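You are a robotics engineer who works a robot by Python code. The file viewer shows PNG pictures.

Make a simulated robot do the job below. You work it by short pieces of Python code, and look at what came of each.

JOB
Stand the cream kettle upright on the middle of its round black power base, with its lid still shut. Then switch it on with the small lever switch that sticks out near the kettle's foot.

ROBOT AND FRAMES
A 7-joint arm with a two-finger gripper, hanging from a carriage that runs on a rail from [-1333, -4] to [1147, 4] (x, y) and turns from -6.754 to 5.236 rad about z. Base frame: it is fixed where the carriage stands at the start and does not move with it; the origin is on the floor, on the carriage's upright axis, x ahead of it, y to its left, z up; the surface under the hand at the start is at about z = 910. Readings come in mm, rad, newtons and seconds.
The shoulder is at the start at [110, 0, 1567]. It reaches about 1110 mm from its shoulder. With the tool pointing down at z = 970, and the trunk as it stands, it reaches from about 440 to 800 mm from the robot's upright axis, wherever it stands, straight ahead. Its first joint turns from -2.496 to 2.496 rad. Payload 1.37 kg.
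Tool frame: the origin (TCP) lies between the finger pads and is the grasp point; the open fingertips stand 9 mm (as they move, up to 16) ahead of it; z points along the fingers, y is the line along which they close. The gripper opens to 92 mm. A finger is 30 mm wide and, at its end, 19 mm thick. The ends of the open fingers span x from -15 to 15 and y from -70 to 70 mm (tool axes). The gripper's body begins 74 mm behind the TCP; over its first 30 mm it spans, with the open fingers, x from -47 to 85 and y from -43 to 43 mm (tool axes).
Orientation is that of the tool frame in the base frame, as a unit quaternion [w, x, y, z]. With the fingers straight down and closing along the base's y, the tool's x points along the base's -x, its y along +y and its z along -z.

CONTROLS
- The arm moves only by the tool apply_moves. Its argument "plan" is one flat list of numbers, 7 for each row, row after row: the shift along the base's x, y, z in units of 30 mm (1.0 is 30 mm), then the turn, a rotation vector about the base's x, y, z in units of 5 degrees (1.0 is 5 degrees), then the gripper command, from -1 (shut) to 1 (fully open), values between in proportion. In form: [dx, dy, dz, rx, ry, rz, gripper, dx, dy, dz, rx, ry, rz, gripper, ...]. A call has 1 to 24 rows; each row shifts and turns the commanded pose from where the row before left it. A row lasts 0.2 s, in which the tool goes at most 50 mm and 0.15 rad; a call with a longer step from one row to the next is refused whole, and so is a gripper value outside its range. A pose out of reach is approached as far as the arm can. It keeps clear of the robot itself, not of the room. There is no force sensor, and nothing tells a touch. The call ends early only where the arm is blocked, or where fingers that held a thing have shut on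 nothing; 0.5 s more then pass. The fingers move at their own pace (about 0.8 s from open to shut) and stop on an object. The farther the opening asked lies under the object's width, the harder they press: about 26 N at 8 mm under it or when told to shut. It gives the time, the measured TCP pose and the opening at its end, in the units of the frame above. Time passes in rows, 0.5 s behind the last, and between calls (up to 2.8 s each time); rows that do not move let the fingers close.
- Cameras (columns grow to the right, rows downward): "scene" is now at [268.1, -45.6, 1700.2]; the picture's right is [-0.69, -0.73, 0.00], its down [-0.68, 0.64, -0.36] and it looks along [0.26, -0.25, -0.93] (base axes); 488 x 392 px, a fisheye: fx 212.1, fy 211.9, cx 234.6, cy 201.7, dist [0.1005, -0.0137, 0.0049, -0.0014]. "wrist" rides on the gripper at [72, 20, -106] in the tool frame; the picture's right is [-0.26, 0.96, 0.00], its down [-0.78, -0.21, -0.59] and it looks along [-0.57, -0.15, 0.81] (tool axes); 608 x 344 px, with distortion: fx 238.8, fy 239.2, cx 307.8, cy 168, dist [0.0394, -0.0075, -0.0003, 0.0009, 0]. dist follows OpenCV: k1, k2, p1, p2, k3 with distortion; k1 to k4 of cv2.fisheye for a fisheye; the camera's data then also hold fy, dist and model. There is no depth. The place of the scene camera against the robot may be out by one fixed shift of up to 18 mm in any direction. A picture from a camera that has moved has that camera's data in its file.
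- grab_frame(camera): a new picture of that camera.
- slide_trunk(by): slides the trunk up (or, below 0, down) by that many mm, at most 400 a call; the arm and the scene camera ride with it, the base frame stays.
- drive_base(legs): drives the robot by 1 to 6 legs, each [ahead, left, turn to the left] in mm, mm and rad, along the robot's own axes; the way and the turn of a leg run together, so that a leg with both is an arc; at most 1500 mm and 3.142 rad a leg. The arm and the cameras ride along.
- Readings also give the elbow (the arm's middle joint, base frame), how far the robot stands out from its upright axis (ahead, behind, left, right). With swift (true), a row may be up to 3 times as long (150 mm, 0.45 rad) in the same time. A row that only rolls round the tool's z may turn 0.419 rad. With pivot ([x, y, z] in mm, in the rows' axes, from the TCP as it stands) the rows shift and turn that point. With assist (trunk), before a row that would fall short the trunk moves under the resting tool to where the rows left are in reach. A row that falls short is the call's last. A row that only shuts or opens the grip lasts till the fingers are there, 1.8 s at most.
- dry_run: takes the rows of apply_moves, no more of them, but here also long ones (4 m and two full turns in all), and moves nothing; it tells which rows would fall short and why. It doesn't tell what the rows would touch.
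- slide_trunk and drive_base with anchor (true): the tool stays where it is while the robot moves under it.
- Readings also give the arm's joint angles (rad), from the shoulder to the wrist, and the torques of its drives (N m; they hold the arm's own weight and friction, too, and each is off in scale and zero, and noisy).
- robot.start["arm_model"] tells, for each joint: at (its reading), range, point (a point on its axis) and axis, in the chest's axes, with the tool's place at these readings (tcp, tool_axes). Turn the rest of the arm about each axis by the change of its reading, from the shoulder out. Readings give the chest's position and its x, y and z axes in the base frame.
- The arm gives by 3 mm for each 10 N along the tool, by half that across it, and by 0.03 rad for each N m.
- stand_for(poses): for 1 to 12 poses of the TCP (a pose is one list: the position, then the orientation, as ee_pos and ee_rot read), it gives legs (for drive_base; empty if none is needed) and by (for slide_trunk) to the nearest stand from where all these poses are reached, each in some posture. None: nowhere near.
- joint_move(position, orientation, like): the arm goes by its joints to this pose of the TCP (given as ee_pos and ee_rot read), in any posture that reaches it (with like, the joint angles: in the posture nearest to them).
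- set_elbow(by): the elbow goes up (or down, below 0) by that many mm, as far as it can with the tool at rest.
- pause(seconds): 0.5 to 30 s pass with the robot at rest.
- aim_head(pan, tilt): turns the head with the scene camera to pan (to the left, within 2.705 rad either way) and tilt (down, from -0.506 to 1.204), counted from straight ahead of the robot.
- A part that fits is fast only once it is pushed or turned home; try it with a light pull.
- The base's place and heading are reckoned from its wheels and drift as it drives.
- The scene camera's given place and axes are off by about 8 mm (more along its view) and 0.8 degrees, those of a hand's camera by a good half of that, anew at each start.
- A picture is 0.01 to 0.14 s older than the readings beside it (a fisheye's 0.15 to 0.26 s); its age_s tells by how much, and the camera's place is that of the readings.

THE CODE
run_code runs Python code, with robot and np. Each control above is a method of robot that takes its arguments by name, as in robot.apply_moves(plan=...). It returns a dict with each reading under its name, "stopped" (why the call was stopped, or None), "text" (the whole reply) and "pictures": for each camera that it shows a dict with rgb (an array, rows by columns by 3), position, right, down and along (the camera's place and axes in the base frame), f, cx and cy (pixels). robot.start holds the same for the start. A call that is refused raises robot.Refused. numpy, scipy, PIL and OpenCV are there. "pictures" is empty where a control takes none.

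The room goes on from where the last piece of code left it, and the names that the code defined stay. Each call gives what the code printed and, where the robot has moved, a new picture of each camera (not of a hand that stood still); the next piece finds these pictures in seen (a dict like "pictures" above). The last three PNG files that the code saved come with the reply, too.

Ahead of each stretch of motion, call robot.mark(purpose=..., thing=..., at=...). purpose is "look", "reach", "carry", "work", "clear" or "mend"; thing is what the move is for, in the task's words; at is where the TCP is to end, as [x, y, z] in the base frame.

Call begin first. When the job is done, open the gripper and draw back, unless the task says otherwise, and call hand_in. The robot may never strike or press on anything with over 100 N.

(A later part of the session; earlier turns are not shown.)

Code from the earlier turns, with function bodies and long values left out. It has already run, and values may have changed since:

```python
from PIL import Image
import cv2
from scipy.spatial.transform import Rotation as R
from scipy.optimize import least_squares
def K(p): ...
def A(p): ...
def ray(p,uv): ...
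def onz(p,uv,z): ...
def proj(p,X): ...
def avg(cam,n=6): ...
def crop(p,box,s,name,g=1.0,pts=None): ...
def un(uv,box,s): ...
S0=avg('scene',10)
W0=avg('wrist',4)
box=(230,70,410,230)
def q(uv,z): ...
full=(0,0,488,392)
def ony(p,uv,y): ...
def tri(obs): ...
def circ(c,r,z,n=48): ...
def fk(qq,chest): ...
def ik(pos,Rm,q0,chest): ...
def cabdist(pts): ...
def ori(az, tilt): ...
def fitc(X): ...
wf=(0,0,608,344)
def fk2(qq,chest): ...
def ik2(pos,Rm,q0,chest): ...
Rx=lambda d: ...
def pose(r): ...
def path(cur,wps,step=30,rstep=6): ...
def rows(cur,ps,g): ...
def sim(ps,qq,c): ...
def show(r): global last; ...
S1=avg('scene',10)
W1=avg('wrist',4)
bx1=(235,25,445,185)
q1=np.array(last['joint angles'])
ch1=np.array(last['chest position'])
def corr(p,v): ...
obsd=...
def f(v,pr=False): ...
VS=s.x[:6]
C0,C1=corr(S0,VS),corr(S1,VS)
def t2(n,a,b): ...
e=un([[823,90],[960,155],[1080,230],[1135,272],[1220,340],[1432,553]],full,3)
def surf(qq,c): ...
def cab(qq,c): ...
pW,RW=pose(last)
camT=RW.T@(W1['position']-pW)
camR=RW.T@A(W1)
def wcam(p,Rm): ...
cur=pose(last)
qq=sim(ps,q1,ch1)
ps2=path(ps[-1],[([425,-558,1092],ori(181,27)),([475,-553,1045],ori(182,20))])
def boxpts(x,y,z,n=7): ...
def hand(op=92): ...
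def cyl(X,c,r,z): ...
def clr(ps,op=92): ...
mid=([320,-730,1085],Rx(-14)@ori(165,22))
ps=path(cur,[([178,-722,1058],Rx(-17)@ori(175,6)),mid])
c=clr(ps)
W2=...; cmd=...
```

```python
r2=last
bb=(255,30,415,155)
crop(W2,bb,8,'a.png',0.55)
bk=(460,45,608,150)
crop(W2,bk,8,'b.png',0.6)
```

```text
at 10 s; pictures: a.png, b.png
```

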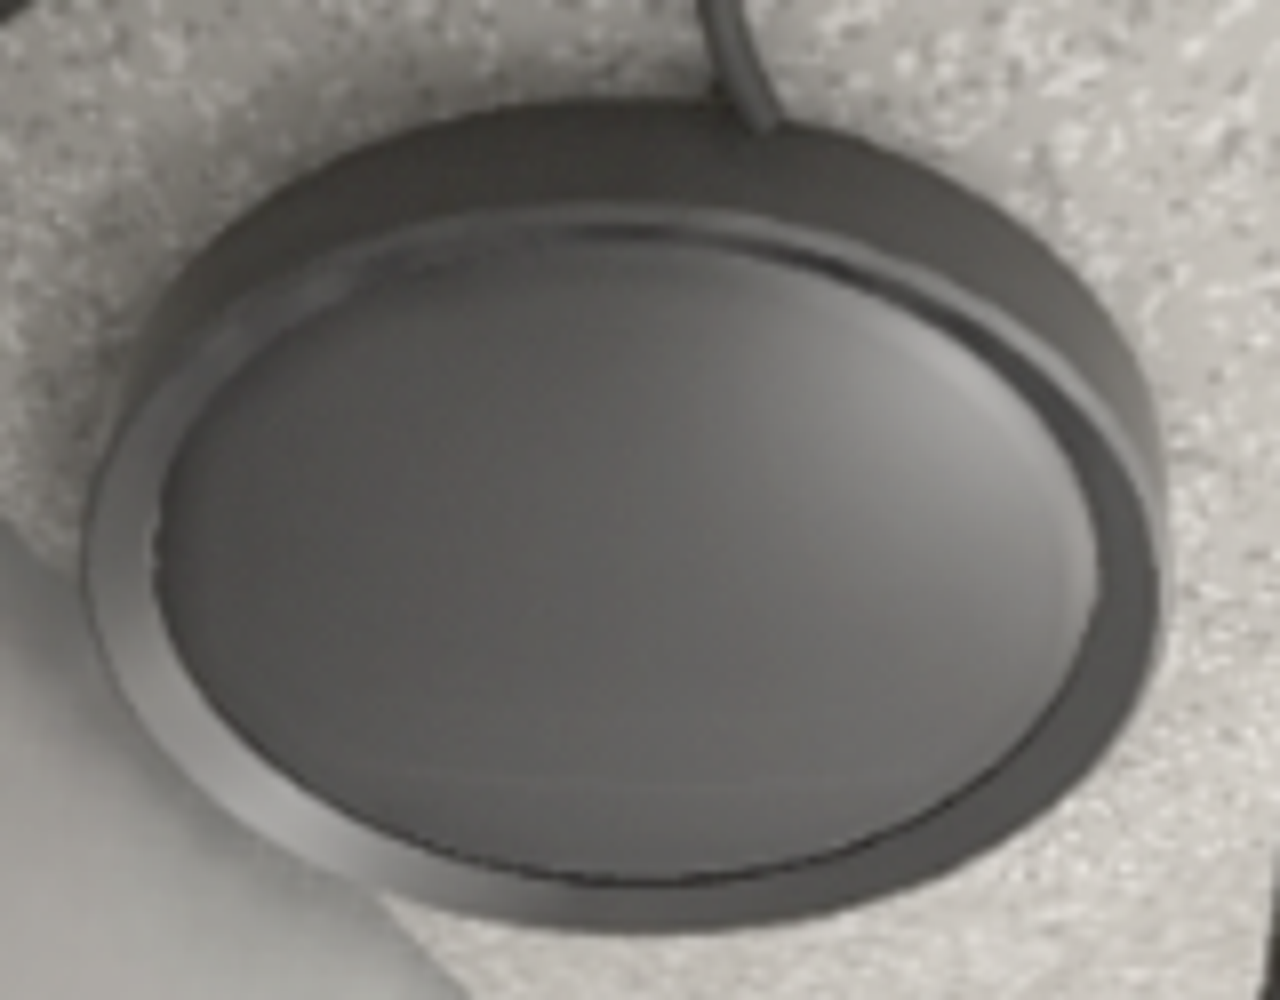

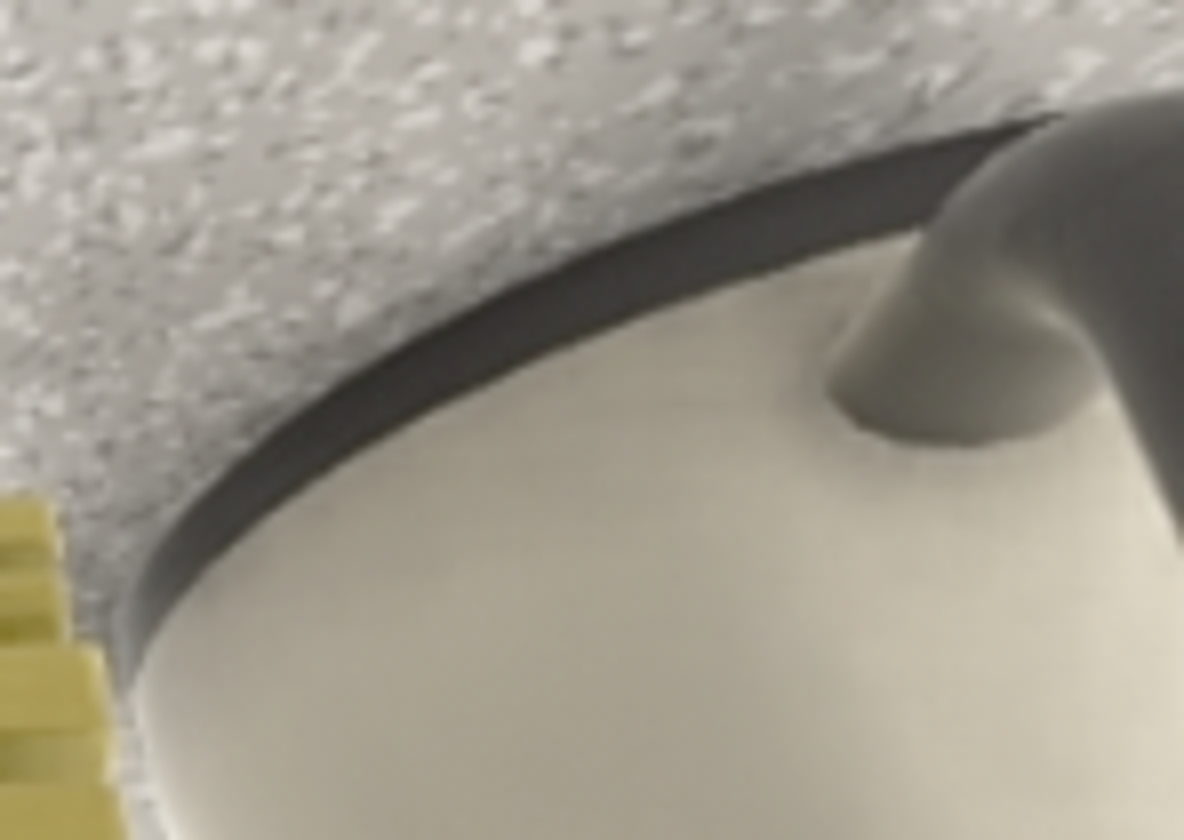

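```python
b_foot=un([[160,325],[220,245],[300,185],[400,135],[500,108],[620,97],[850,140],[950,185],[1040,255],[1110,345]],bb,8)
b_rim=un([[83,570],[100,680],[180,785],[300,865],[450,917],[640,936],[820,918],[980,855],[1090,765],[1155,655],[1165,560],[1100,400],[980,295],[830,232],[620,203],[430,228],[260,300],[140,410]],bb,8)
b_floor=un([[155,560],[175,660],[250,757],[380,835],[520,873],[660,884],[820,862],[950,805],[1050,710],[1098,580]],bb,8)
k_foot=un([[150,565],[230,472],[330,390],[450,318],[600,248],[750,192],[900,148],[1040,115]],bk,8)
print('foot',fitc(onz(W2,b_foot,910)))
for z in (925,930,935,940): print('rim',z,fitc(onz(W2,b_rim,z)),'floor',fitc(onz(W2,b_floor,z)))
print('kettle',fitc(onz(W2,k_foot,910)))
print('wall',onz(W2,un([[330,3],[460,135],[620,300],[657,337]],wf,2),910))
print('root',tri([(C0,un([385,552],box,7)),(C1,un([360,568],bx1,7)),(W2,un([965,365],bk,8))]))
pre=([420,-560,1095],ori(182,27))
ps=path(cmd,[pre]); print(clr(ps).T); sim(ps,last['joint angles'],ch1)
```

```text
foot (array([ 451.192, -790.453,   85.311]), np.float64(0.29803617843603547))
rim 925 (array([ 461.516, -796.65 ,   92.861]), np.float64(2.3884125981821995)) floor (array([ 454.603, -792.206,   79.39 ]), np.float64(1.0037083642786655))
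rim 930 (array([ 456.056, -793.769,   90.747]), np.float64(2.3340316190856214)) floor (array([ 449.3  , -789.426,   77.582]), np.float64(0.9808552593397621))
rim 935 (array([ 450.596, -790.887,   88.633]), np.float64(2.279650640056829)) floor (array([ 443.997, -786.646,   75.775]), np.float64(0.9580021542975885))
rim 940 (array([ 445.135, -788.006,   86.518]), np.float64(2.22526966240828)) floor (array([ 438.694, -783.866,   73.967]), np.float64(0.9351490491086452))
kettle (array([ 575.972, -542.988,   78.06 ]), np.float64(0.3991084381180201))
wall [[ 267.53  -888.571  910.   ]
 [ 352.441 -887.422  910.   ]
 [ 565.439 -887.543  910.   ]
 [ 650.082 -886.513  910.   ]]
root (array([ 493.517, -546.572,  942.825]), [array([ 0. , -0.8]), array([-0.1, -0.5]), array([ 4. , -5.8])])
[[ 25.  15.  23.  36.  53.  62.  64.]
 [ 86.  90.  98. 110. 128. 150. 172.]]
[ 334. -706. 1086.] 0.0 [ 1.97   0.543 -0.438  0.128  0.257 -0.557 -0.821] (36, 58)
[ 349. -681. 1088.] 0.0 [ 2.002  0.542 -0.47   0.134  0.284 -0.571 -0.808] (32, 54)
[ 363. -657. 1089.] 0.0 [ 2.028  0.542 -0.499  0.138  0.313 -0.583 -0.795] (29, 51)
[ 377. -633. 1091.] 0.0 [ 2.047  0.541 -0.523  0.142  0.343 -0.595 -0.782] (27, 49)
[ 391. -609. 1092.] 0.0 [ 2.06   0.541 -0.545  0.146  0.374 -0.605 -0.768] (29, 46)
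[ 406. -584. 1094.] 0.0 [ 2.068  0.54  -0.564  0.148  0.405 -0.614 -0.754] (34, 44)
[ 420. -560. 1095.] 0.0 [ 2.07   0.539 -0.58   0.151  0.437 -0.623 -0.74 ] (35, 43)
at 10 s; pictures: none, as the robot has not moved
```

```python
pre=([425,-551,1095],ori(183,26))
ps=path(cmd,[([375,-690,1090],Rx(-9)@ori(171,24),35),pre]); c=clr(ps); print(c.T); sim(ps,last['joint angles'],ch1)
if c.min()>20:
    r=robot.apply_moves(plan=rows(cmd,ps,1)); show(r); cmd=ps[-1]; r3=r
    W3=avg('wrist',4); S3=avg('scene',6); crop(W3,wf,2,'a.png',0.7); crop(S3,(235,15,400,150),7,'b.png',0.8)
```

```text
[[ 33.  39.  43.  52.  62.  64.  66.]
 [ 88. 101. 109. 122. 139. 160. 179.]]
[ 348. -710. 1088.] 0.0 [ 1.895  0.55  -0.396  0.119  0.279 -0.554 -0.834] (33, 55)
[ 375. -690. 1090.] 0.0 [ 1.849  0.557 -0.386  0.114  0.327 -0.564 -0.836] (28, 50)
[ 385. -662. 1091.] 0.0 [ 1.911  0.554 -0.436  0.124  0.347 -0.579 -0.813] (25, 47)
[ 395. -634. 1092.] 0.0 [ 1.962  0.551 -0.481  0.131  0.37  -0.592 -0.792] (23, 45)
[ 405. -607. 1093.] 0.0 [ 2.006  0.549 -0.522  0.138  0.393 -0.604 -0.773] (26, 43)
[ 415. -579. 1094.] 0.0 [ 2.042  0.547 -0.558  0.143  0.417 -0.614 -0.754] (32, 42)
[ 425. -551. 1095.] 0.0 [ 2.072  0.545 -0.591  0.148  0.441 -0.624 -0.735] (34, 42)
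t: 11.5
ee_pos: [424.9, -550.2, 1092.8]
ee_rot: [0.226, -0.024, 0.974, 0.003]
opening: 91.6
joint angles: [2.082, 0.543, -0.6, 0.15, 0.429, -0.623, -0.731]
joint torques: [-0.66, 12.09, 1.76, 2.66, 1.07, 0.7, -0.13]
elbow: [153.9, -410.3, 1245.7]
joints allow a turn about the tool's z of: [3.665, -2.269]
trunk travel left (down, up): [-178.0, 403.0]
robot x, y, heading: [-48.5, 0.8, -0.0]
stands out: [497.0, 140.0, 105.0, 620.0]
chest position: [-50.2, -1.1, 1262.7]
chest axes: [[1.0, -0.0017, -0.0001], [0.0017, 1.0, 0.0], [0.0001, 0.0, 1.0]]
head pan, tilt: [-0.757, 1.201]
fk [ 424.687 -550.654 1094.163] cab (36, 44)
at 11 s; pictures: scene, wrist, a.png, b.png
```

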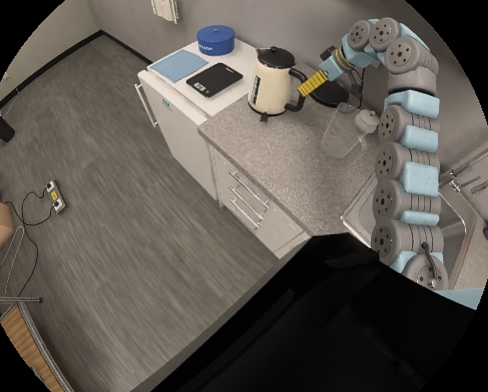

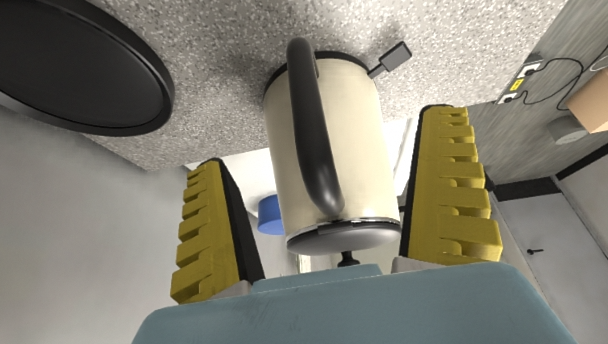

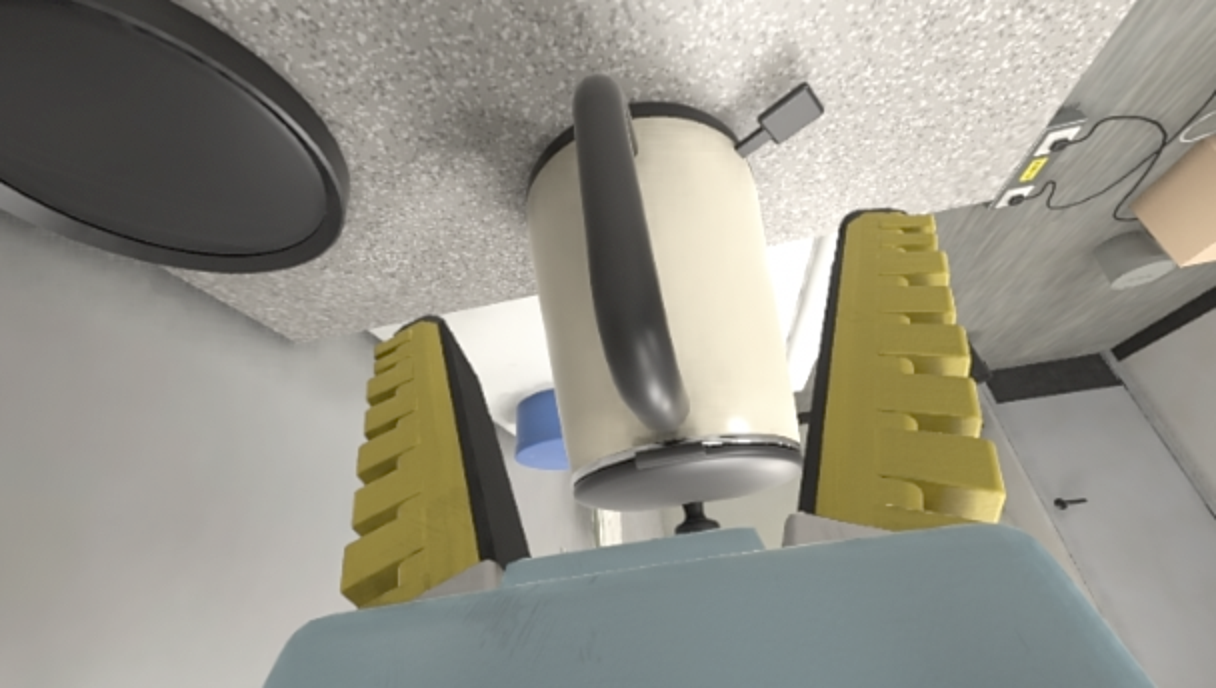

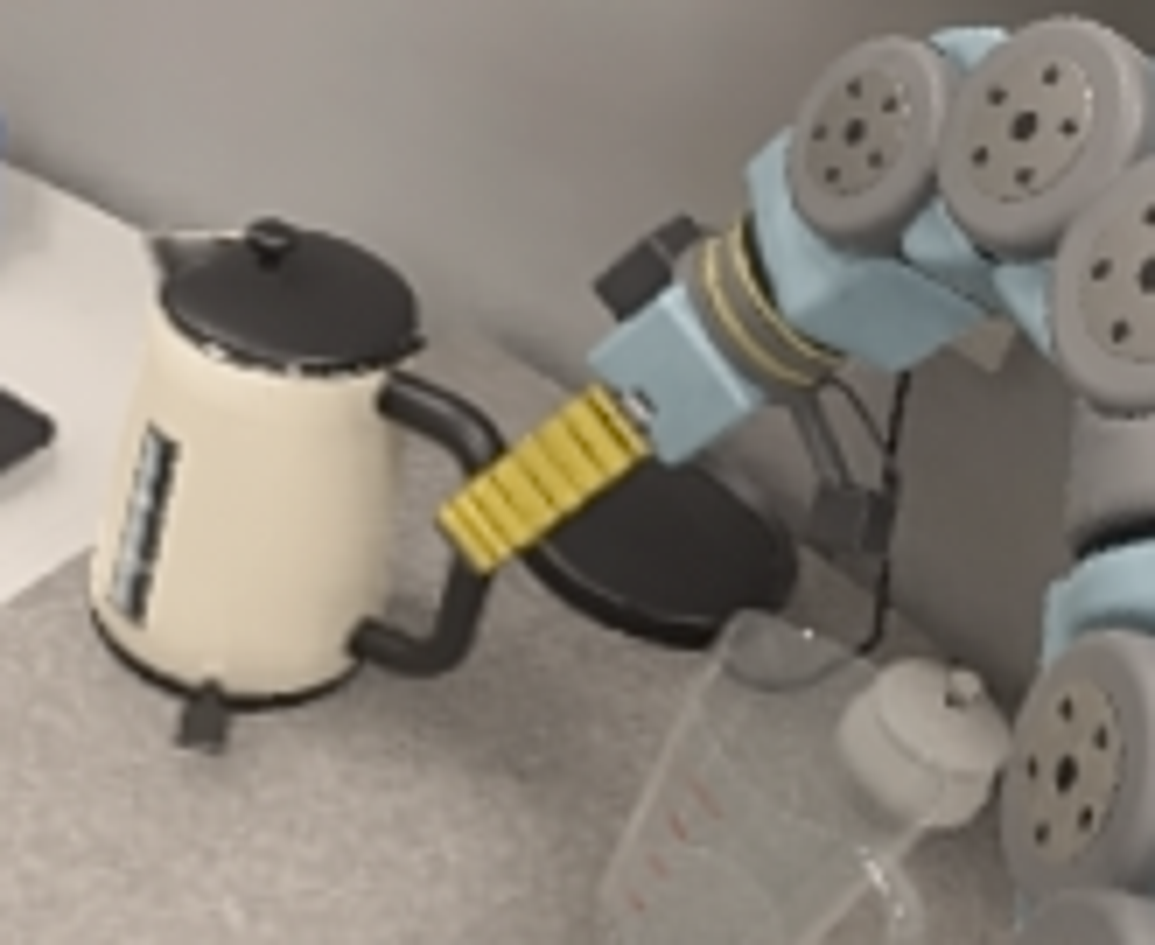

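```python
b3=(250,25,425,125)
crop(W3,b3,7,'a.png',0.7)
crop(W3,(0,0,190,150),6,'b.png',0.6)
print('knob',tri([(C0,un([318,262],box,7)),(C1,un([270,168],bx1,7))]))
def onx(p,uv,x):
    d=ray(p,uv); o=np.array(p['position'])
    return o+d*((x-o[0])/d[:,0])[:,None]
print('bar',onx(W3,un([[573,110],[630,105],[583,220],[645,215],[593,300],[660,290]],wf,2),452))
print('root',onx(W3,un([[665,412]],wf,2),508),'hinge',onx(W3,un([[636,460],[702,448]],wf,2),506),'knob',onx(W3,un([[694,508]],wf,2),575))
print('profile',ony(C1,un([[388,325],[430,340],[470,368],[490,405],[487,445],[470,510],[452,570],[430,587],[395,580],[360,568]],bx1,7),-542))
```

```text
knob (array([ 578.109, -531.231, 1134.29 ]), [array([ 0.2, -0. ]), array([-0.2,  0. ])])
bar [[ 452.    -562.264  966.478]
 [ 452.    -537.091  972.38 ]
 [ 452.    -562.79  1030.339]
 [ 452.    -539.089 1034.511]
 [ 452.    -562.119 1067.176]
 [ 452.    -538.613 1068.522]]
root [[ 508.    -546.302 1092.67 ]] hinge [[ 506.    -560.923 1111.121]
 [ 506.    -534.111 1110.469]] knob [[ 575.    -542.862 1122.766]]
profile [[ 508.234 -542.    1085.345]
 [ 485.82  -542.    1090.743]
 [ 463.27  -542.    1089.679]
 [ 448.805 -542.    1078.75 ]
 [ 444.177 -542.    1059.106]
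 [ 441.937 -542.    1021.406]
 [ 440.743 -542.     983.114]
 [ 449.043 -542.     964.741]
 [ 468.779 -542.     953.952]
 [ 490.062 -542.     945.874]]
at 11 s; pictures: a.png, b.png
```

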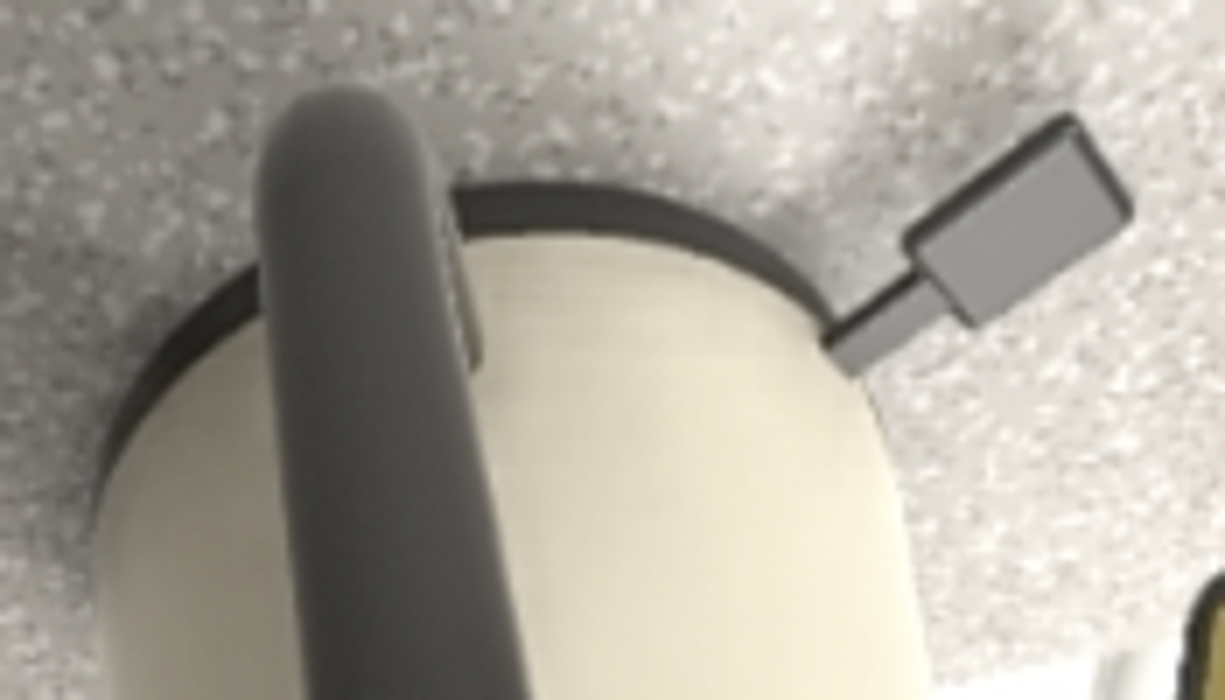

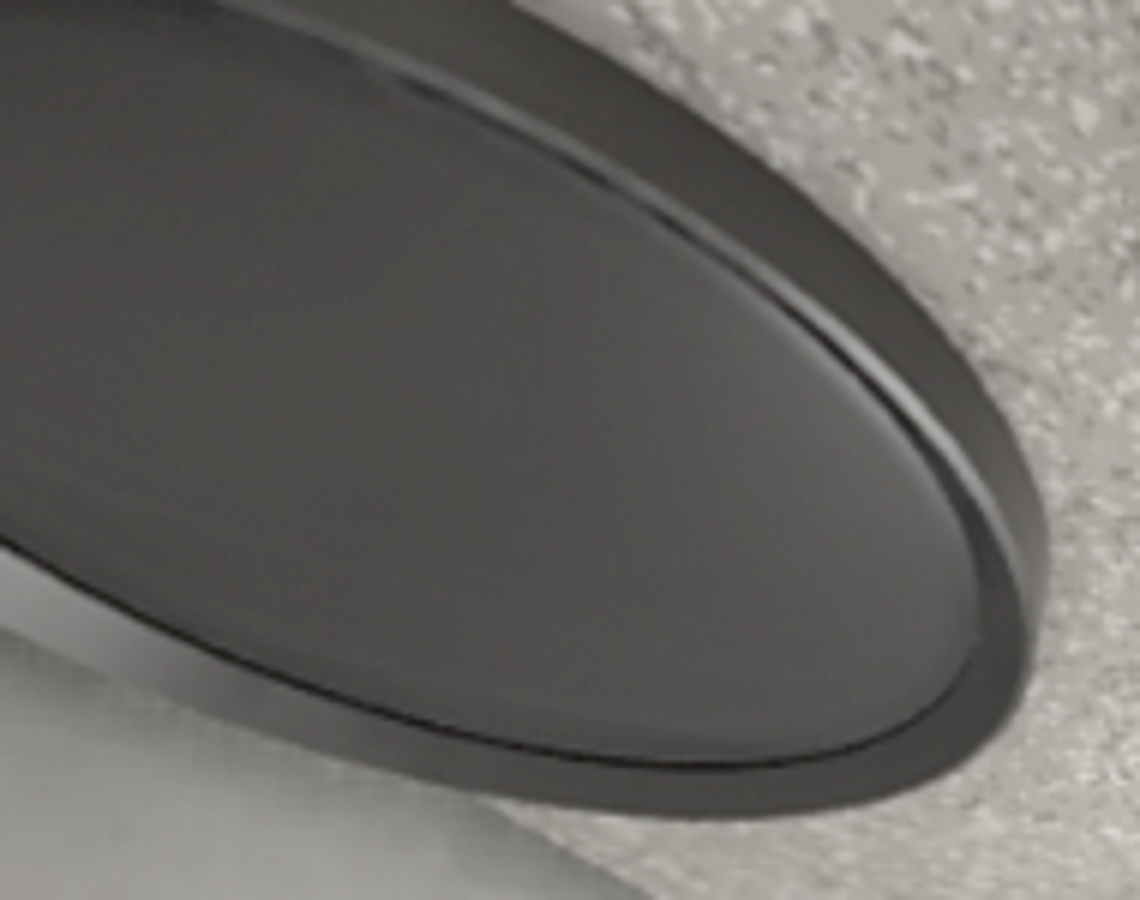

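```python
k_foot3=un([[100,470],[125,405],[170,335],[215,292],[255,265],[455,188],[520,181],[600,184],[680,203],[750,243],[805,295],[830,330]],b3,7)
b_foot3=un([[520,5],[620,62],[720,130],[820,210],[910,300],[990,400],[1035,490]],(0,0),6)
b_floor3=un([[5,542],[130,612],[300,685],[480,738],[620,762],[750,767],[860,748],[940,700]],(0,0),6)
print('kettle',fitc(onz(W3,k_foot3,910)),'\nbase',fitc(onz(W3,b_foot3,910)),fitc(onz(W3,b_floor3,928.2)))
k_footS1=un([[92,555],[115,588],[160,620],[240,640],[290,637],[330,623],[355,603]],bx1,7)
k_footS0=un([[166,530],[185,562],[220,590],[280,607],[320,604],[355,592]],box,7)
def cw(p,v):
    p=dict(p); M=A(p); p['position']=p['position']+M@v[:3]; p['right'],p['down'],p['along']=(M@R.from_rotvec(v[3:6]).as_matrix()).T; return p
def cres(p,uv,c,r,z):
    X=onz(p,uv,z); return np.hypot(X[:,0]-c[0],X[:,1]-c[1])-r
def f2(v):
    w2,w3=cw(W2,v[:6]),cw(W3,v[:6]); kc,kr,bc,br,fr,fz,z0=v[6:8],v[8],v[9:11],v[11],v[12],v[13],v[14]
    return np.r_[cres(w2,k_foot,kc,kr,z0),cres(w3,k_foot3,kc,kr,z0),cres(w2,b_foot,bc,br,z0),cres(w3,b_foot3,bc,br,z0),cres(w2,b_floor,bc,fr,fz),cres(w3,b_floor3,bc,fr,fz),v[:3]/3,v[3:6]/0.006,(z0-910)/3]
s=least_squares(f2,np.r_[np.zeros(6),575,-543,78,451,-790,85,78,928,910],x_scale='jac'); print(s.x,np.abs(s.fun).max()); VW=s.x[:6]
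w3=cw(W3,VW)
print('bar',onx(w3,un([[573,110],[630,105],[583,220],[645,215],[593,300],[660,290]],wf,2),450))
sw=un([[915,250],[1070,128],[1120,213],[975,320],[838,350],[852,376]],b3,7)
for z in (930,935,940,945): print(z,onz(w3,sw,z).round(1).tolist())
print(tri([(C0,un([254,634],box,7)),(C1,un([203,658],bx1,7)),(w3,un([1018,222],b3,7))]))
# finger mid-line check
for w in (W3,w3):
    p,Rm=pose(r3); print(proj(w,np.array([[15,46,9],[15,-46,9],[-15,46,-60],[-15,-46,-60]])@Rm.T+p)*2+1)
```

```text
kettle (array([ 573.632, -544.743,   76.552]), np.float64(0.5264974715800719)) 
base (array([ 454.721, -799.981,   95.576]), np.float64(0.2884231087494413)) (array([ 453.124, -789.392,   77.97 ]), np.float64(0.2770630883550922))
[  -0.072   -0.406    0.202   -0.002   -0.001   -0.001  573.342 -545.078
   76.321  453.773 -792.16    87.97    79.071  926.114  910.471] 1.0271143557568934
bar [[ 450.    -562.258  969.239]
 [ 450.    -537.474  975.034]
 [ 450.    -562.705 1032.025]
 [ 450.    -539.36  1036.115]
 [ 450.    -562.004 1068.272]
 [ 450.    -538.847 1069.579]]
930 [[514.3, -466.3, 930.0], [498.9, -444.4, 930.0], [516.9, -433.7, 930.0], [531.7, -454.8, 930.0], [531.2, -477.9, 930.0], [537.8, -475.2, 930.0]]
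935 [[509.9, -467.8, 935.0], [494.9, -446.4, 935.0], [512.4, -436.0, 935.0], [526.9, -456.6, 935.0], [526.4, -479.2, 935.0], [532.8, -476.6, 935.0]]
940 [[505.5, -469.4, 940.0], [490.8, -448.5, 940.0], [508.0, -438.3, 940.0], [522.2, -458.4, 940.0], [521.7, -480.5, 940.0], [527.9, -477.9, 940.0]]
945 [[501.1, -470.9, 945.0], [486.7, -450.5, 945.0], [503.5, -440.6, 945.0], [517.4, -460.2, 945.0], [516.9, -481.8, 945.0], [523.0, -479.3, 945.0]]
(array([ 511.527, -448.248,  927.185]), [array([ 0.1, -0.7]), array([-0.3, -0.3]), array([ 1.3, -3.9])])
[[781.933 211.696]
 [449.72  293.602]
 [907.702 528.629]
 [420.011 596.978]]
[[783.244 212.383]
 [450.336 294.166]
 [909.351 531.006]
 [420.572 598.394]]
at 11 s; pictures: none, as the robot has not moved
```

```python
bl=(160,145,280,315); br_=(385,95,515,285)
crop(W3,bl,6,'a.png',0.7); crop(W3,br_,6,'b.png',0.7)
for w,r_ in ((W0,robot.start),(W2,r2),(W3,r3)):
    p,Rm=pose(r_); print(Rm.T@(w['position']-p),Rm.T@w['along'],Rm.T@w['right'])
```

```text
[  72.615   15.5   -107.555] [-0.57  -0.154  0.807] [-0.262  0.965 -0.001]
[  71.459   17.278 -107.334] [-0.567 -0.155  0.809] [-0.263  0.965 -0.   ]
[  70.484   17.715 -107.609] [-0.57  -0.153  0.807] [-0.26   0.966 -0.   ]
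at 11 s; pictures: a.png, b.png
```

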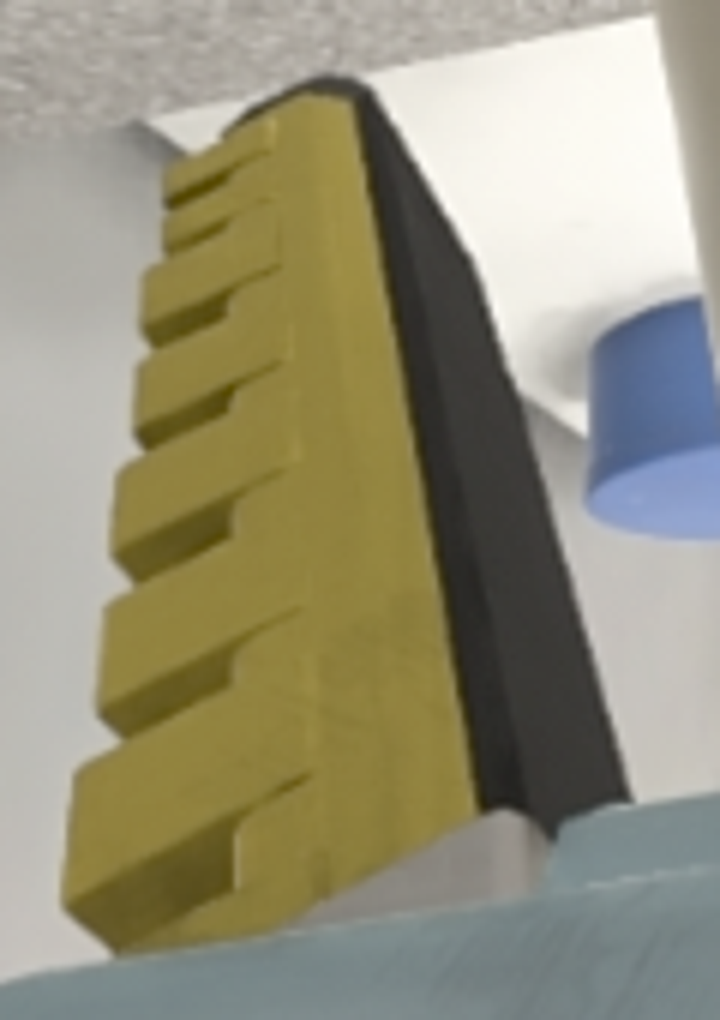

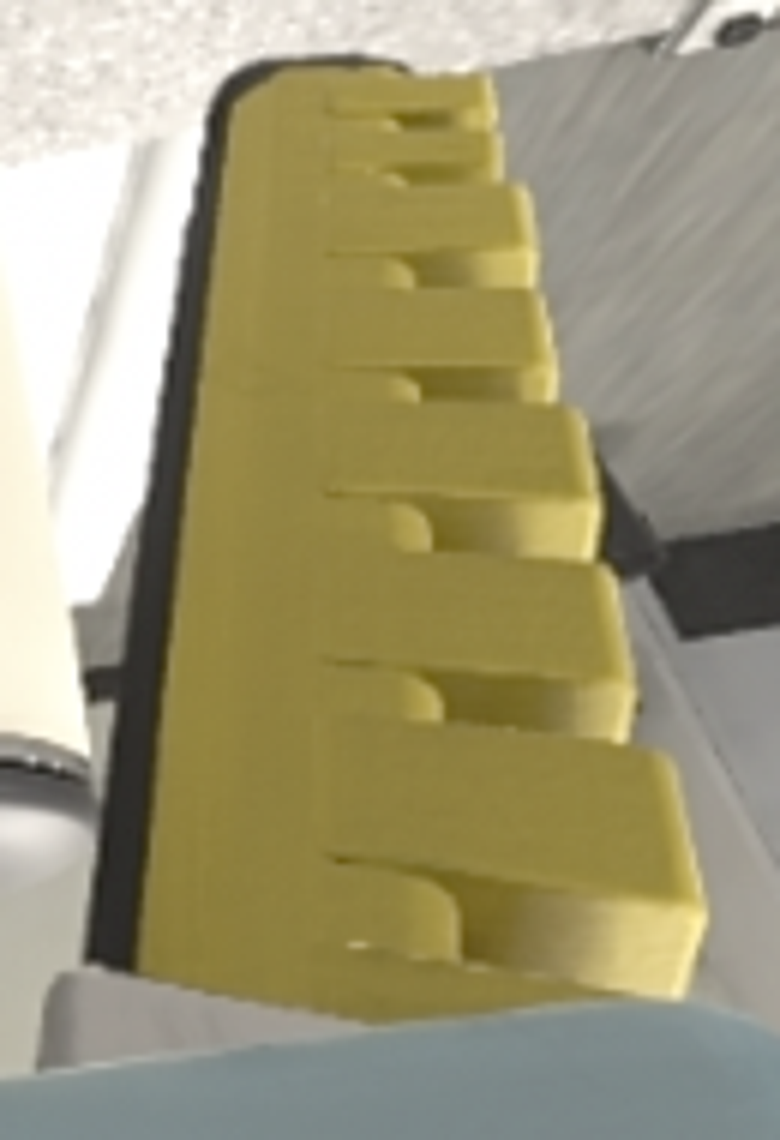

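```python
L=un([[275,150],[280,265],[288,360],[290,470],[303,607],[312,775],[165,168],[147,268],[120,465],[80,770],[355,100]],bl,6)
Rr=un([[332,108],[328,253],[325,369],[326,493],[322,659],[328,857],[490,76],[524,186],[580,410],[668,755],[235,95]],br_,6)
p3,R3=pose(r3)
wt=dict(W3); wt['position']=R3.T@(W3['position']-p3); wt['right'],wt['down'],wt['along']=(R3.T@A(W3)).T
a,b=onx(wt,L,15),onx(wt,Rr,15); print(np.c_[a,b,(a[:,1]+b[:,1])/2])
```

```text
[[ 15.    -49.977 -11.561  15.     61.527  -9.645   5.775]
 [ 15.    -43.293 -27.983  15.     53.929 -27.337   5.318]
 [ 15.    -38.542 -38.935  15.     49.083 -38.597   5.27 ]
 [ 15.    -34.533 -49.229  15.     44.957 -48.614   5.212]
 [ 15.    -29.803 -59.743  15.     40.244 -59.431   5.22 ]
 [ 15.    -25.598 -69.827  15.     36.151 -69.689   5.276]
 [ 15.    -60.626 -10.375  15.     71.455 -10.42    5.414]
 [ 15.    -55.651 -24.605  15.     66.362 -24.782   5.356]
 [ 15.    -47.583 -45.777  15.     58.179 -46.074   5.298]
 [ 15.    -39.172 -67.355  15.     49.97  -67.304   5.399]
 [ 15.    -44.466  -6.336  15.     56.941  -4.326   6.237]]
at 11 s; pictures: none, as the robot has not moved
```

```python
def cw(p,v):
    p=dict(p); M=A(p); Rt=M@camR.T
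    p['position']=p['position']+Rt@v[:3]; p['right'],p['down'],p['along']=(M@R.from_rotvec(v[3:6]).as_matrix()).T; return p
bS3=(235,15)
obsd2=obsd+[(S3,np.array(r3['joint angles']),np.array(r3['chest position']),i,un(uv,bS3,7)) for i,uv in zip([12,11,10,8],[(854,131),(1024,125),(1153,274),(1067,772)])]
b_rimS0=un([[516,400],[535,358],[575,328],[620,322],[670,338],[745,410],[757,445]],box,7)
b_footS0=un([[530,468],[570,505],[620,529],[660,535],[710,520],[742,490]],box,7)
b_footS1=un([[535,500],[580,542],[630,568],[680,579]],bx1,7)
def f3(v,pr=False):
    vw,vs=v[:6],v[15:21]
    w2,w3=cw(W2,vw),cw(W3,vw); kc,kr,bc,br,fr,fz,z0=v[6:8],v[8],v[9:11],v[11],v[12],v[13],v[14]
    c0,c1=corr(S0,vs),corr(S1,vs)
    o=[cres(w2,k_foot,kc,kr,z0),cres(w3,k_foot3,kc,kr,z0),cres(w2,b_foot,bc,br,z0),cres(w3,b_foot3,bc,br,z0),cres(w2,b_floor,bc,fr,fz),cres(w3,b_floor3,bc,fr,fz),vw[:3]/4,vw[3:]/0.006,[(z0-910)/3]]
    o+=[cres(c0,k_footS0,kc,kr+1,z0)/2,cres(c1,k_footS1,kc,kr+1,z0)/2,cres(c0,b_footS0,bc,br+1,z0)/2,cres(c1,b_footS1,bc,br+1,z0)/2,cres(c0,b_rimS0,bc,br+1,z0+23)/3]
    w=cw(wt,vw); a,b=onx(w,L[:10],15),onx(w,Rr[:10],15); o+=[(a[:,1]+b[:,1])/2]
    for S,qq,c,i,uv in obsd2:
        p,T,ax=fk2(qq,c); a=ax[i]*np.sign(ax[i][0])
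        o+=[(proj(corr(S,vs),p[i]+a*v[21])[0]-uv)/1.5]
    o+=[vs[:3]/20,vs[3:]/0.015]
    if pr:
        for e in o: print(np.round(e,1))
    return np.concatenate(o)
s=least_squares(f3,np.r_[np.zeros(6),575,-543,78,451,-790,85,78,928,910,VS,44],x_scale='jac'); print(s.x); f3(s.x,True)
VW,VS2=s.x[:6],s.x[15:21]; KC,KR,BC,BR,FR,FZ,Z0=s.x[6:8],s.x[8],s.x[9:11],s.x[11],s.x[12],s.x[13],s.x[14]
w3=cw(W3,VW); C0,C1=corr(S0,VS2),corr(S1,VS2)
bar=onx(w3,un([[573,110],[630,105],[583,220],[645,215],[593,300],[660,290]],wf,2),448); print(bar)
print('profile',ony(C1,un([[388,325],[430,340],[470,368],[490,405],[487,445],[470,510],[452,570],[430,587],[395,580],[360,568]],bx1,7),bar[:,1].mean()+1))
print('root',onx(w3,un([[665,412],[668,429]],wf,2),508),'hinge',onx(w3,un([[636,460],[702,448]],wf,2),506))
print(tri([(C0,un([254,634],box,7)),(C1,un([203,658],bx1,7)),(w3,un([1018,222],b3,7))]))
```

```text
[   2.599   -4.111    1.015    0.      -0.005   -0.001  571.726 -550.038
   76.788  450.021 -796.75    87.102   79.204  925.047  908.496  -16.308
   25.287    7.221   -0.011    0.007   -0.008   45.206]
[-0.1 -0.9 -0.4 -0.4 -0.5 -0.4 -0.3  0.3]
[ 0.8  0.2  0.5  0.4  0.   0.1  0.2  0.4  0.4 -0.4 -0.9 -0.7]
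[-0.3  0.  -0.   0.5  0.7  0.8  0.1  0.1 -0.3 -0.4]
[ 0.3  0.2 -0.  -0.2 -0.4  0.5  1.4]
[-0.8  0.6  1.2  0.6 -0.9 -0.8 -0.2 -0.4 -0.8 -0.1]
[-0.6 -0.1  0.2  0.1  0.3  0.8  0.8  0.2]
[ 0.6 -1.   0.3]
[ 0.  -0.8 -0.1]
[-0.5]
[-0.1 -0.1  0.  -0.1 -0.1  0.7]
[1.  0.5 0.3 0.1 0.2 0.4 0.4]
[ 0.7 -0.1 -0.1 -0.3 -1.5  0.4]
[-1.6 -0.7 -0.1 -0.6]
[ 1.4 -1.1 -0.9 -0.1 -0.9 -1.3 -0.3]
[ 0.4  0.   0.   0.   0.1  0.2 -0.  -0.   0.1  0.3]
[-1.4 -0.1]
[-0.8 -0. ]
[-1.1 -0. ]
[-0.3  0.2]
[0.1 0.2]
[0.4 0.4]
[1.3 0.1]
[-1.3  0.3]
[-1.2  1.6]
[-0.6 -0.4]
[0.2 0.2]
[0.6 0.5]
[1.1 0.2]
[-0.4 -0.6]
[-0.1 -0.3]
[-0.1 -0.2]
[0.1 0.2]
[-0.8  1.3  0.4]
[-0.8  0.5 -0.6]
[[ 448.    -567.168  967.214]
 [ 448.    -542.349  973.09 ]
 [ 448.    -567.493 1030.191]
 [ 448.    -544.139 1034.314]
 [ 448.    -566.721 1066.492]
 [ 448.    -543.574 1067.807]]
profile [[ 511.673 -554.24  1081.929]
 [ 489.134 -554.24  1087.217]
 [ 466.38  -554.24  1086.028]
 [ 451.688 -554.24  1074.988]
 [ 446.855 -554.24  1055.273]
 [ 444.287 -554.24  1017.531]
 [ 442.774 -554.24   979.278]
 [ 450.979 -554.24   961.017]
 [ 470.736 -554.24   950.42 ]
 [ 492.049 -554.24   942.547]]
root [[ 508.    -551.521 1089.872]
 [ 508.    -551.437 1097.36 ]] hinge [[ 506.    -566.221 1108.522]
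 [ 506.    -539.16  1107.811]]
(array([ 509.581, -455.431,  928.944]), [array([-0.1, -0.2]), array([ 0. , -0.1]), array([ 0.4, -1.1])])
at 11 s; pictures: none, as the robot has not moved
```

```python
AZ=182.4
ps=path(cmd,[([452,-555,1072],ori(AZ,27),13)])
robot.mark(purpose='reach',thing='cream kettle',at=[475,-554,1050])
r=robot.apply_moves(plan=rows(cmd,ps,np.linspace(0.6,0.0,len(ps)))); show(r); cmd=ps[-1]; r4=r
W4=avg('wrist',4); S4=avg('scene',6); crop(W4,wf,2,'a.png',0.7); crop(S4,(235,15,400,150),7,'b.png',0.8)
```

```text
t: 12.5
ee_pos: [453.0, -555.8, 1070.7]
ee_rot: [0.232, -0.021, 0.972, 0.004]
opening: 46.6
joint angles: [2.016, 0.546, -0.579, 0.122, 0.429, -0.586, -0.742]
joint torques: [-0.05, 12.38, 2.4, 3.18, 0.97, 0.47, -0.03]
elbow: [175.3, -413.5, 1238.8]
joints allow a turn about the tool's z of: [3.665, -2.269]
trunk travel left (down, up): [-178.0, 403.0]
robot x, y, heading: [-48.6, 0.8, -0.0]
stands out: [526.0, 140.0, 103.0, 626.0]
chest position: [-50.2, -1.0, 1262.7]
chest axes: [[1.0, -0.0018, -0.0001], [0.0018, 1.0, 0.0], [0.0001, 0.0, 1.0]]
head pan, tilt: [-0.757, 1.201]
fk [ 452.361 -555.497 1069.788] cab (58, 66)
at 12 s; pictures: scene, wrist, a.png, b.png
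```

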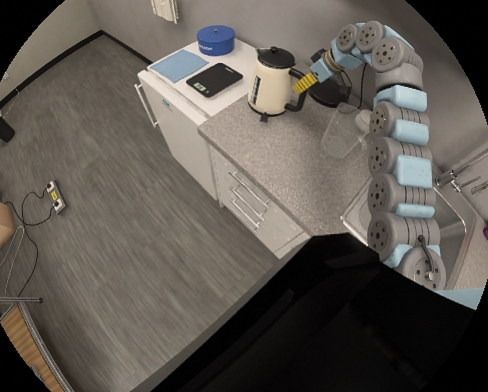

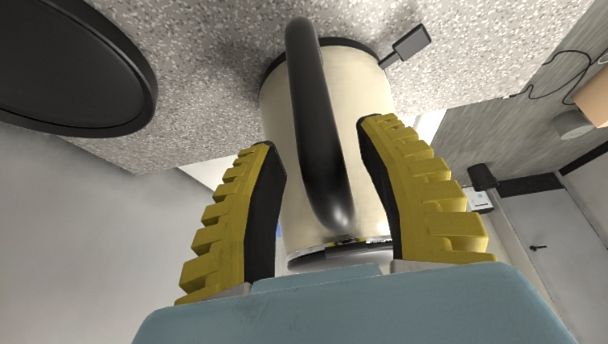

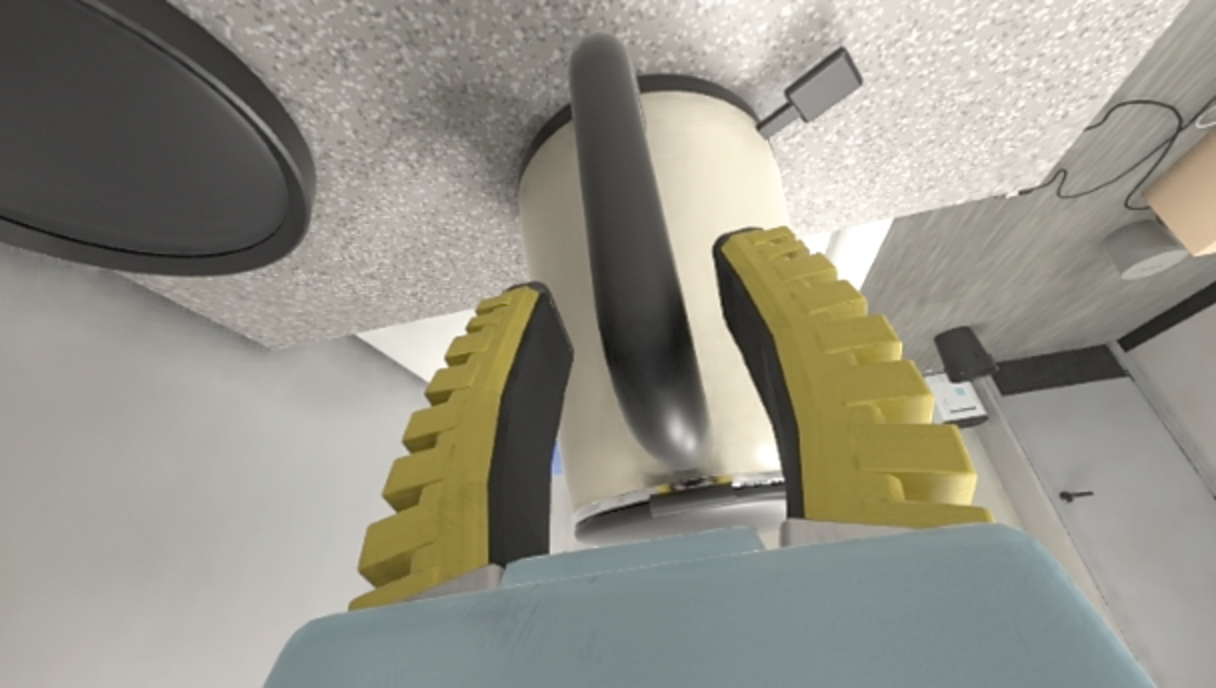

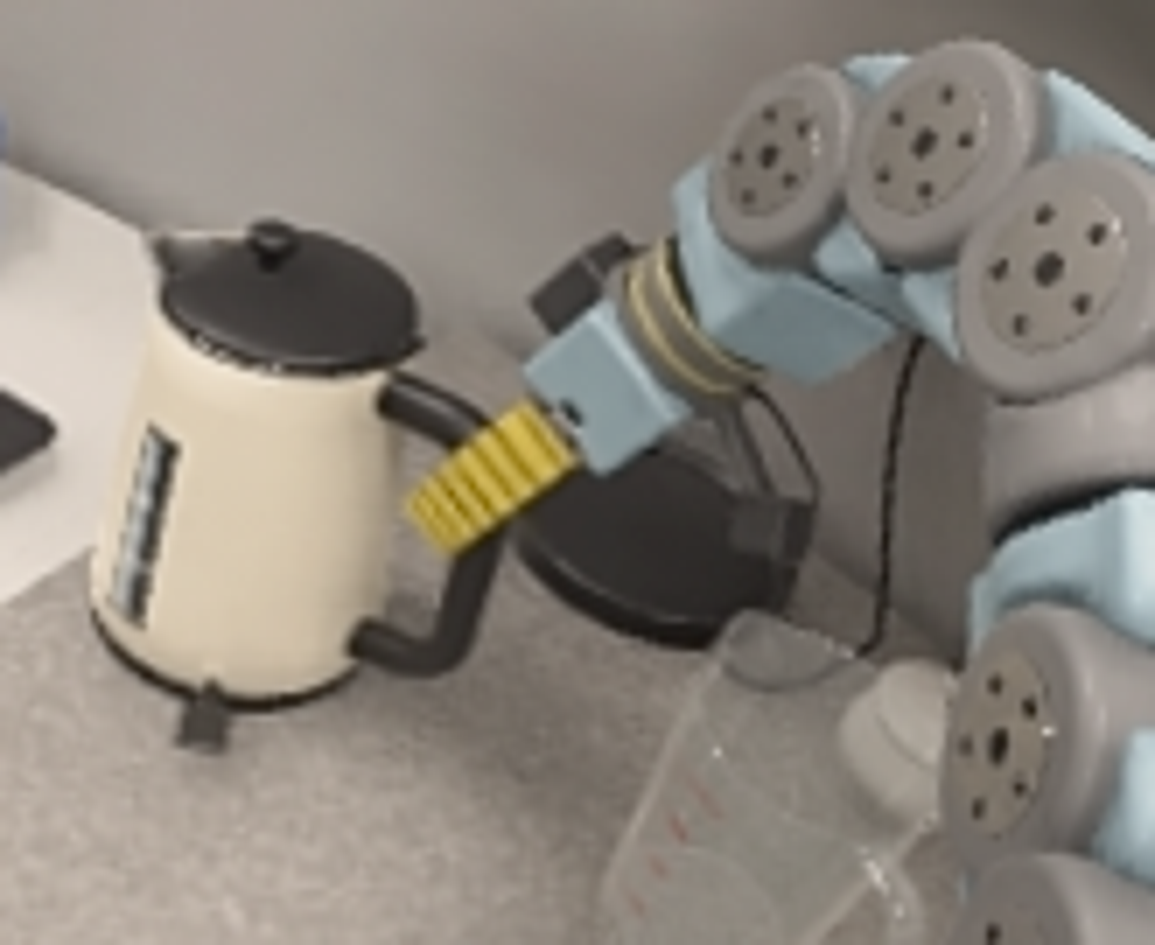

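```python
wtc=cw(wt,VW)
li=un([[538,288],[527,320],[512,360],[498,410],[489,480],[489,560]],wf,2); ri=un([[722,250],[742,285],[768,325],[786,375],[799,440],[803,515]],wf,2)
print(np.c_[onx(wtc,li,15),onx(wtc,ri,15)])
print('far pad edge',onx(wtc,un([[573,355],[560,420],[552,470],[550,550],[724,315],[760,390],[781,450],[785,515]],wf,2),-15))
print('open',onx(wtc,un([[355,100],[410,400],[478,810]],bl,6),15),onx(wtc,un([[473,265],[545,500],[630,800]],bl,6),-15))
def rect(c,s=7):
    xs=np.arange(425,535,1/s); zs=np.arange(1130,1000,-1/s); X,Z=np.meshgrid(xs,zs)
    Y=-555.3+(X-448)*0.042
    u=proj(c,np.c_[X.ravel(),Y.ravel(),Z.ravel()]).astype(np.float32).reshape(*X.shape,2)
    im=cv2.remap(c['rgb'],u[...,0],u[...,1],cv2.INTER_CUBIC)
    for x in range(430,535,10): cv2.line(im,((x-425)*s,0),((x-425)*s,2000),(255,80,80) if x%50==0 else (90,140,200),1)
    for z in range(1000,1130,10): cv2.line(im,(0,(1130-z)*s),(2000,(1130-z)*s),(255,80,80) if z%50==0 else (90,140,200),1)
    return im
Image.fromarray(np.hstack([rect(C0),rect(C1)])).save('a.png')
crop(W4,(270,150,410,280),8,'b.png',0.7)
```

```text
[[ 15.    -24.79    6.251  15.     24.658   2.91 ]
 [ 15.    -25.468  -8.973  15.     25.93  -15.011]
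 [ 15.    -26.461 -24.319  15.     27.571 -30.973]
 [ 15.    -26.366 -39.795  15.     26.945 -45.389]
 [ 15.    -24.243 -56.513  15.     24.956 -59.116]
 [ 15.    -20.844 -70.55   15.     21.953 -70.708]]
far pad edge [[-15.    -25.288  13.715]
 [-15.    -26.723 -14.417]
 [-15.    -27.026 -31.055]
 [-15.    -24.938 -51.809]
 [-15.     23.779  17.668]
 [-15.     26.538 -17.323]
 [-15.     26.481 -36.458]
 [-15.     23.079 -51.663]]
open [[ 15.    -52.344  -0.331]
 [ 15.    -34.694 -41.228]
 [ 15.    -22.367 -70.324]] [[-15.    -58.046  12.139]
 [-15.    -41.877 -23.717]
 [-15.    -29.253 -52.602]]
at 12 s; pictures: a.png, b.png
```

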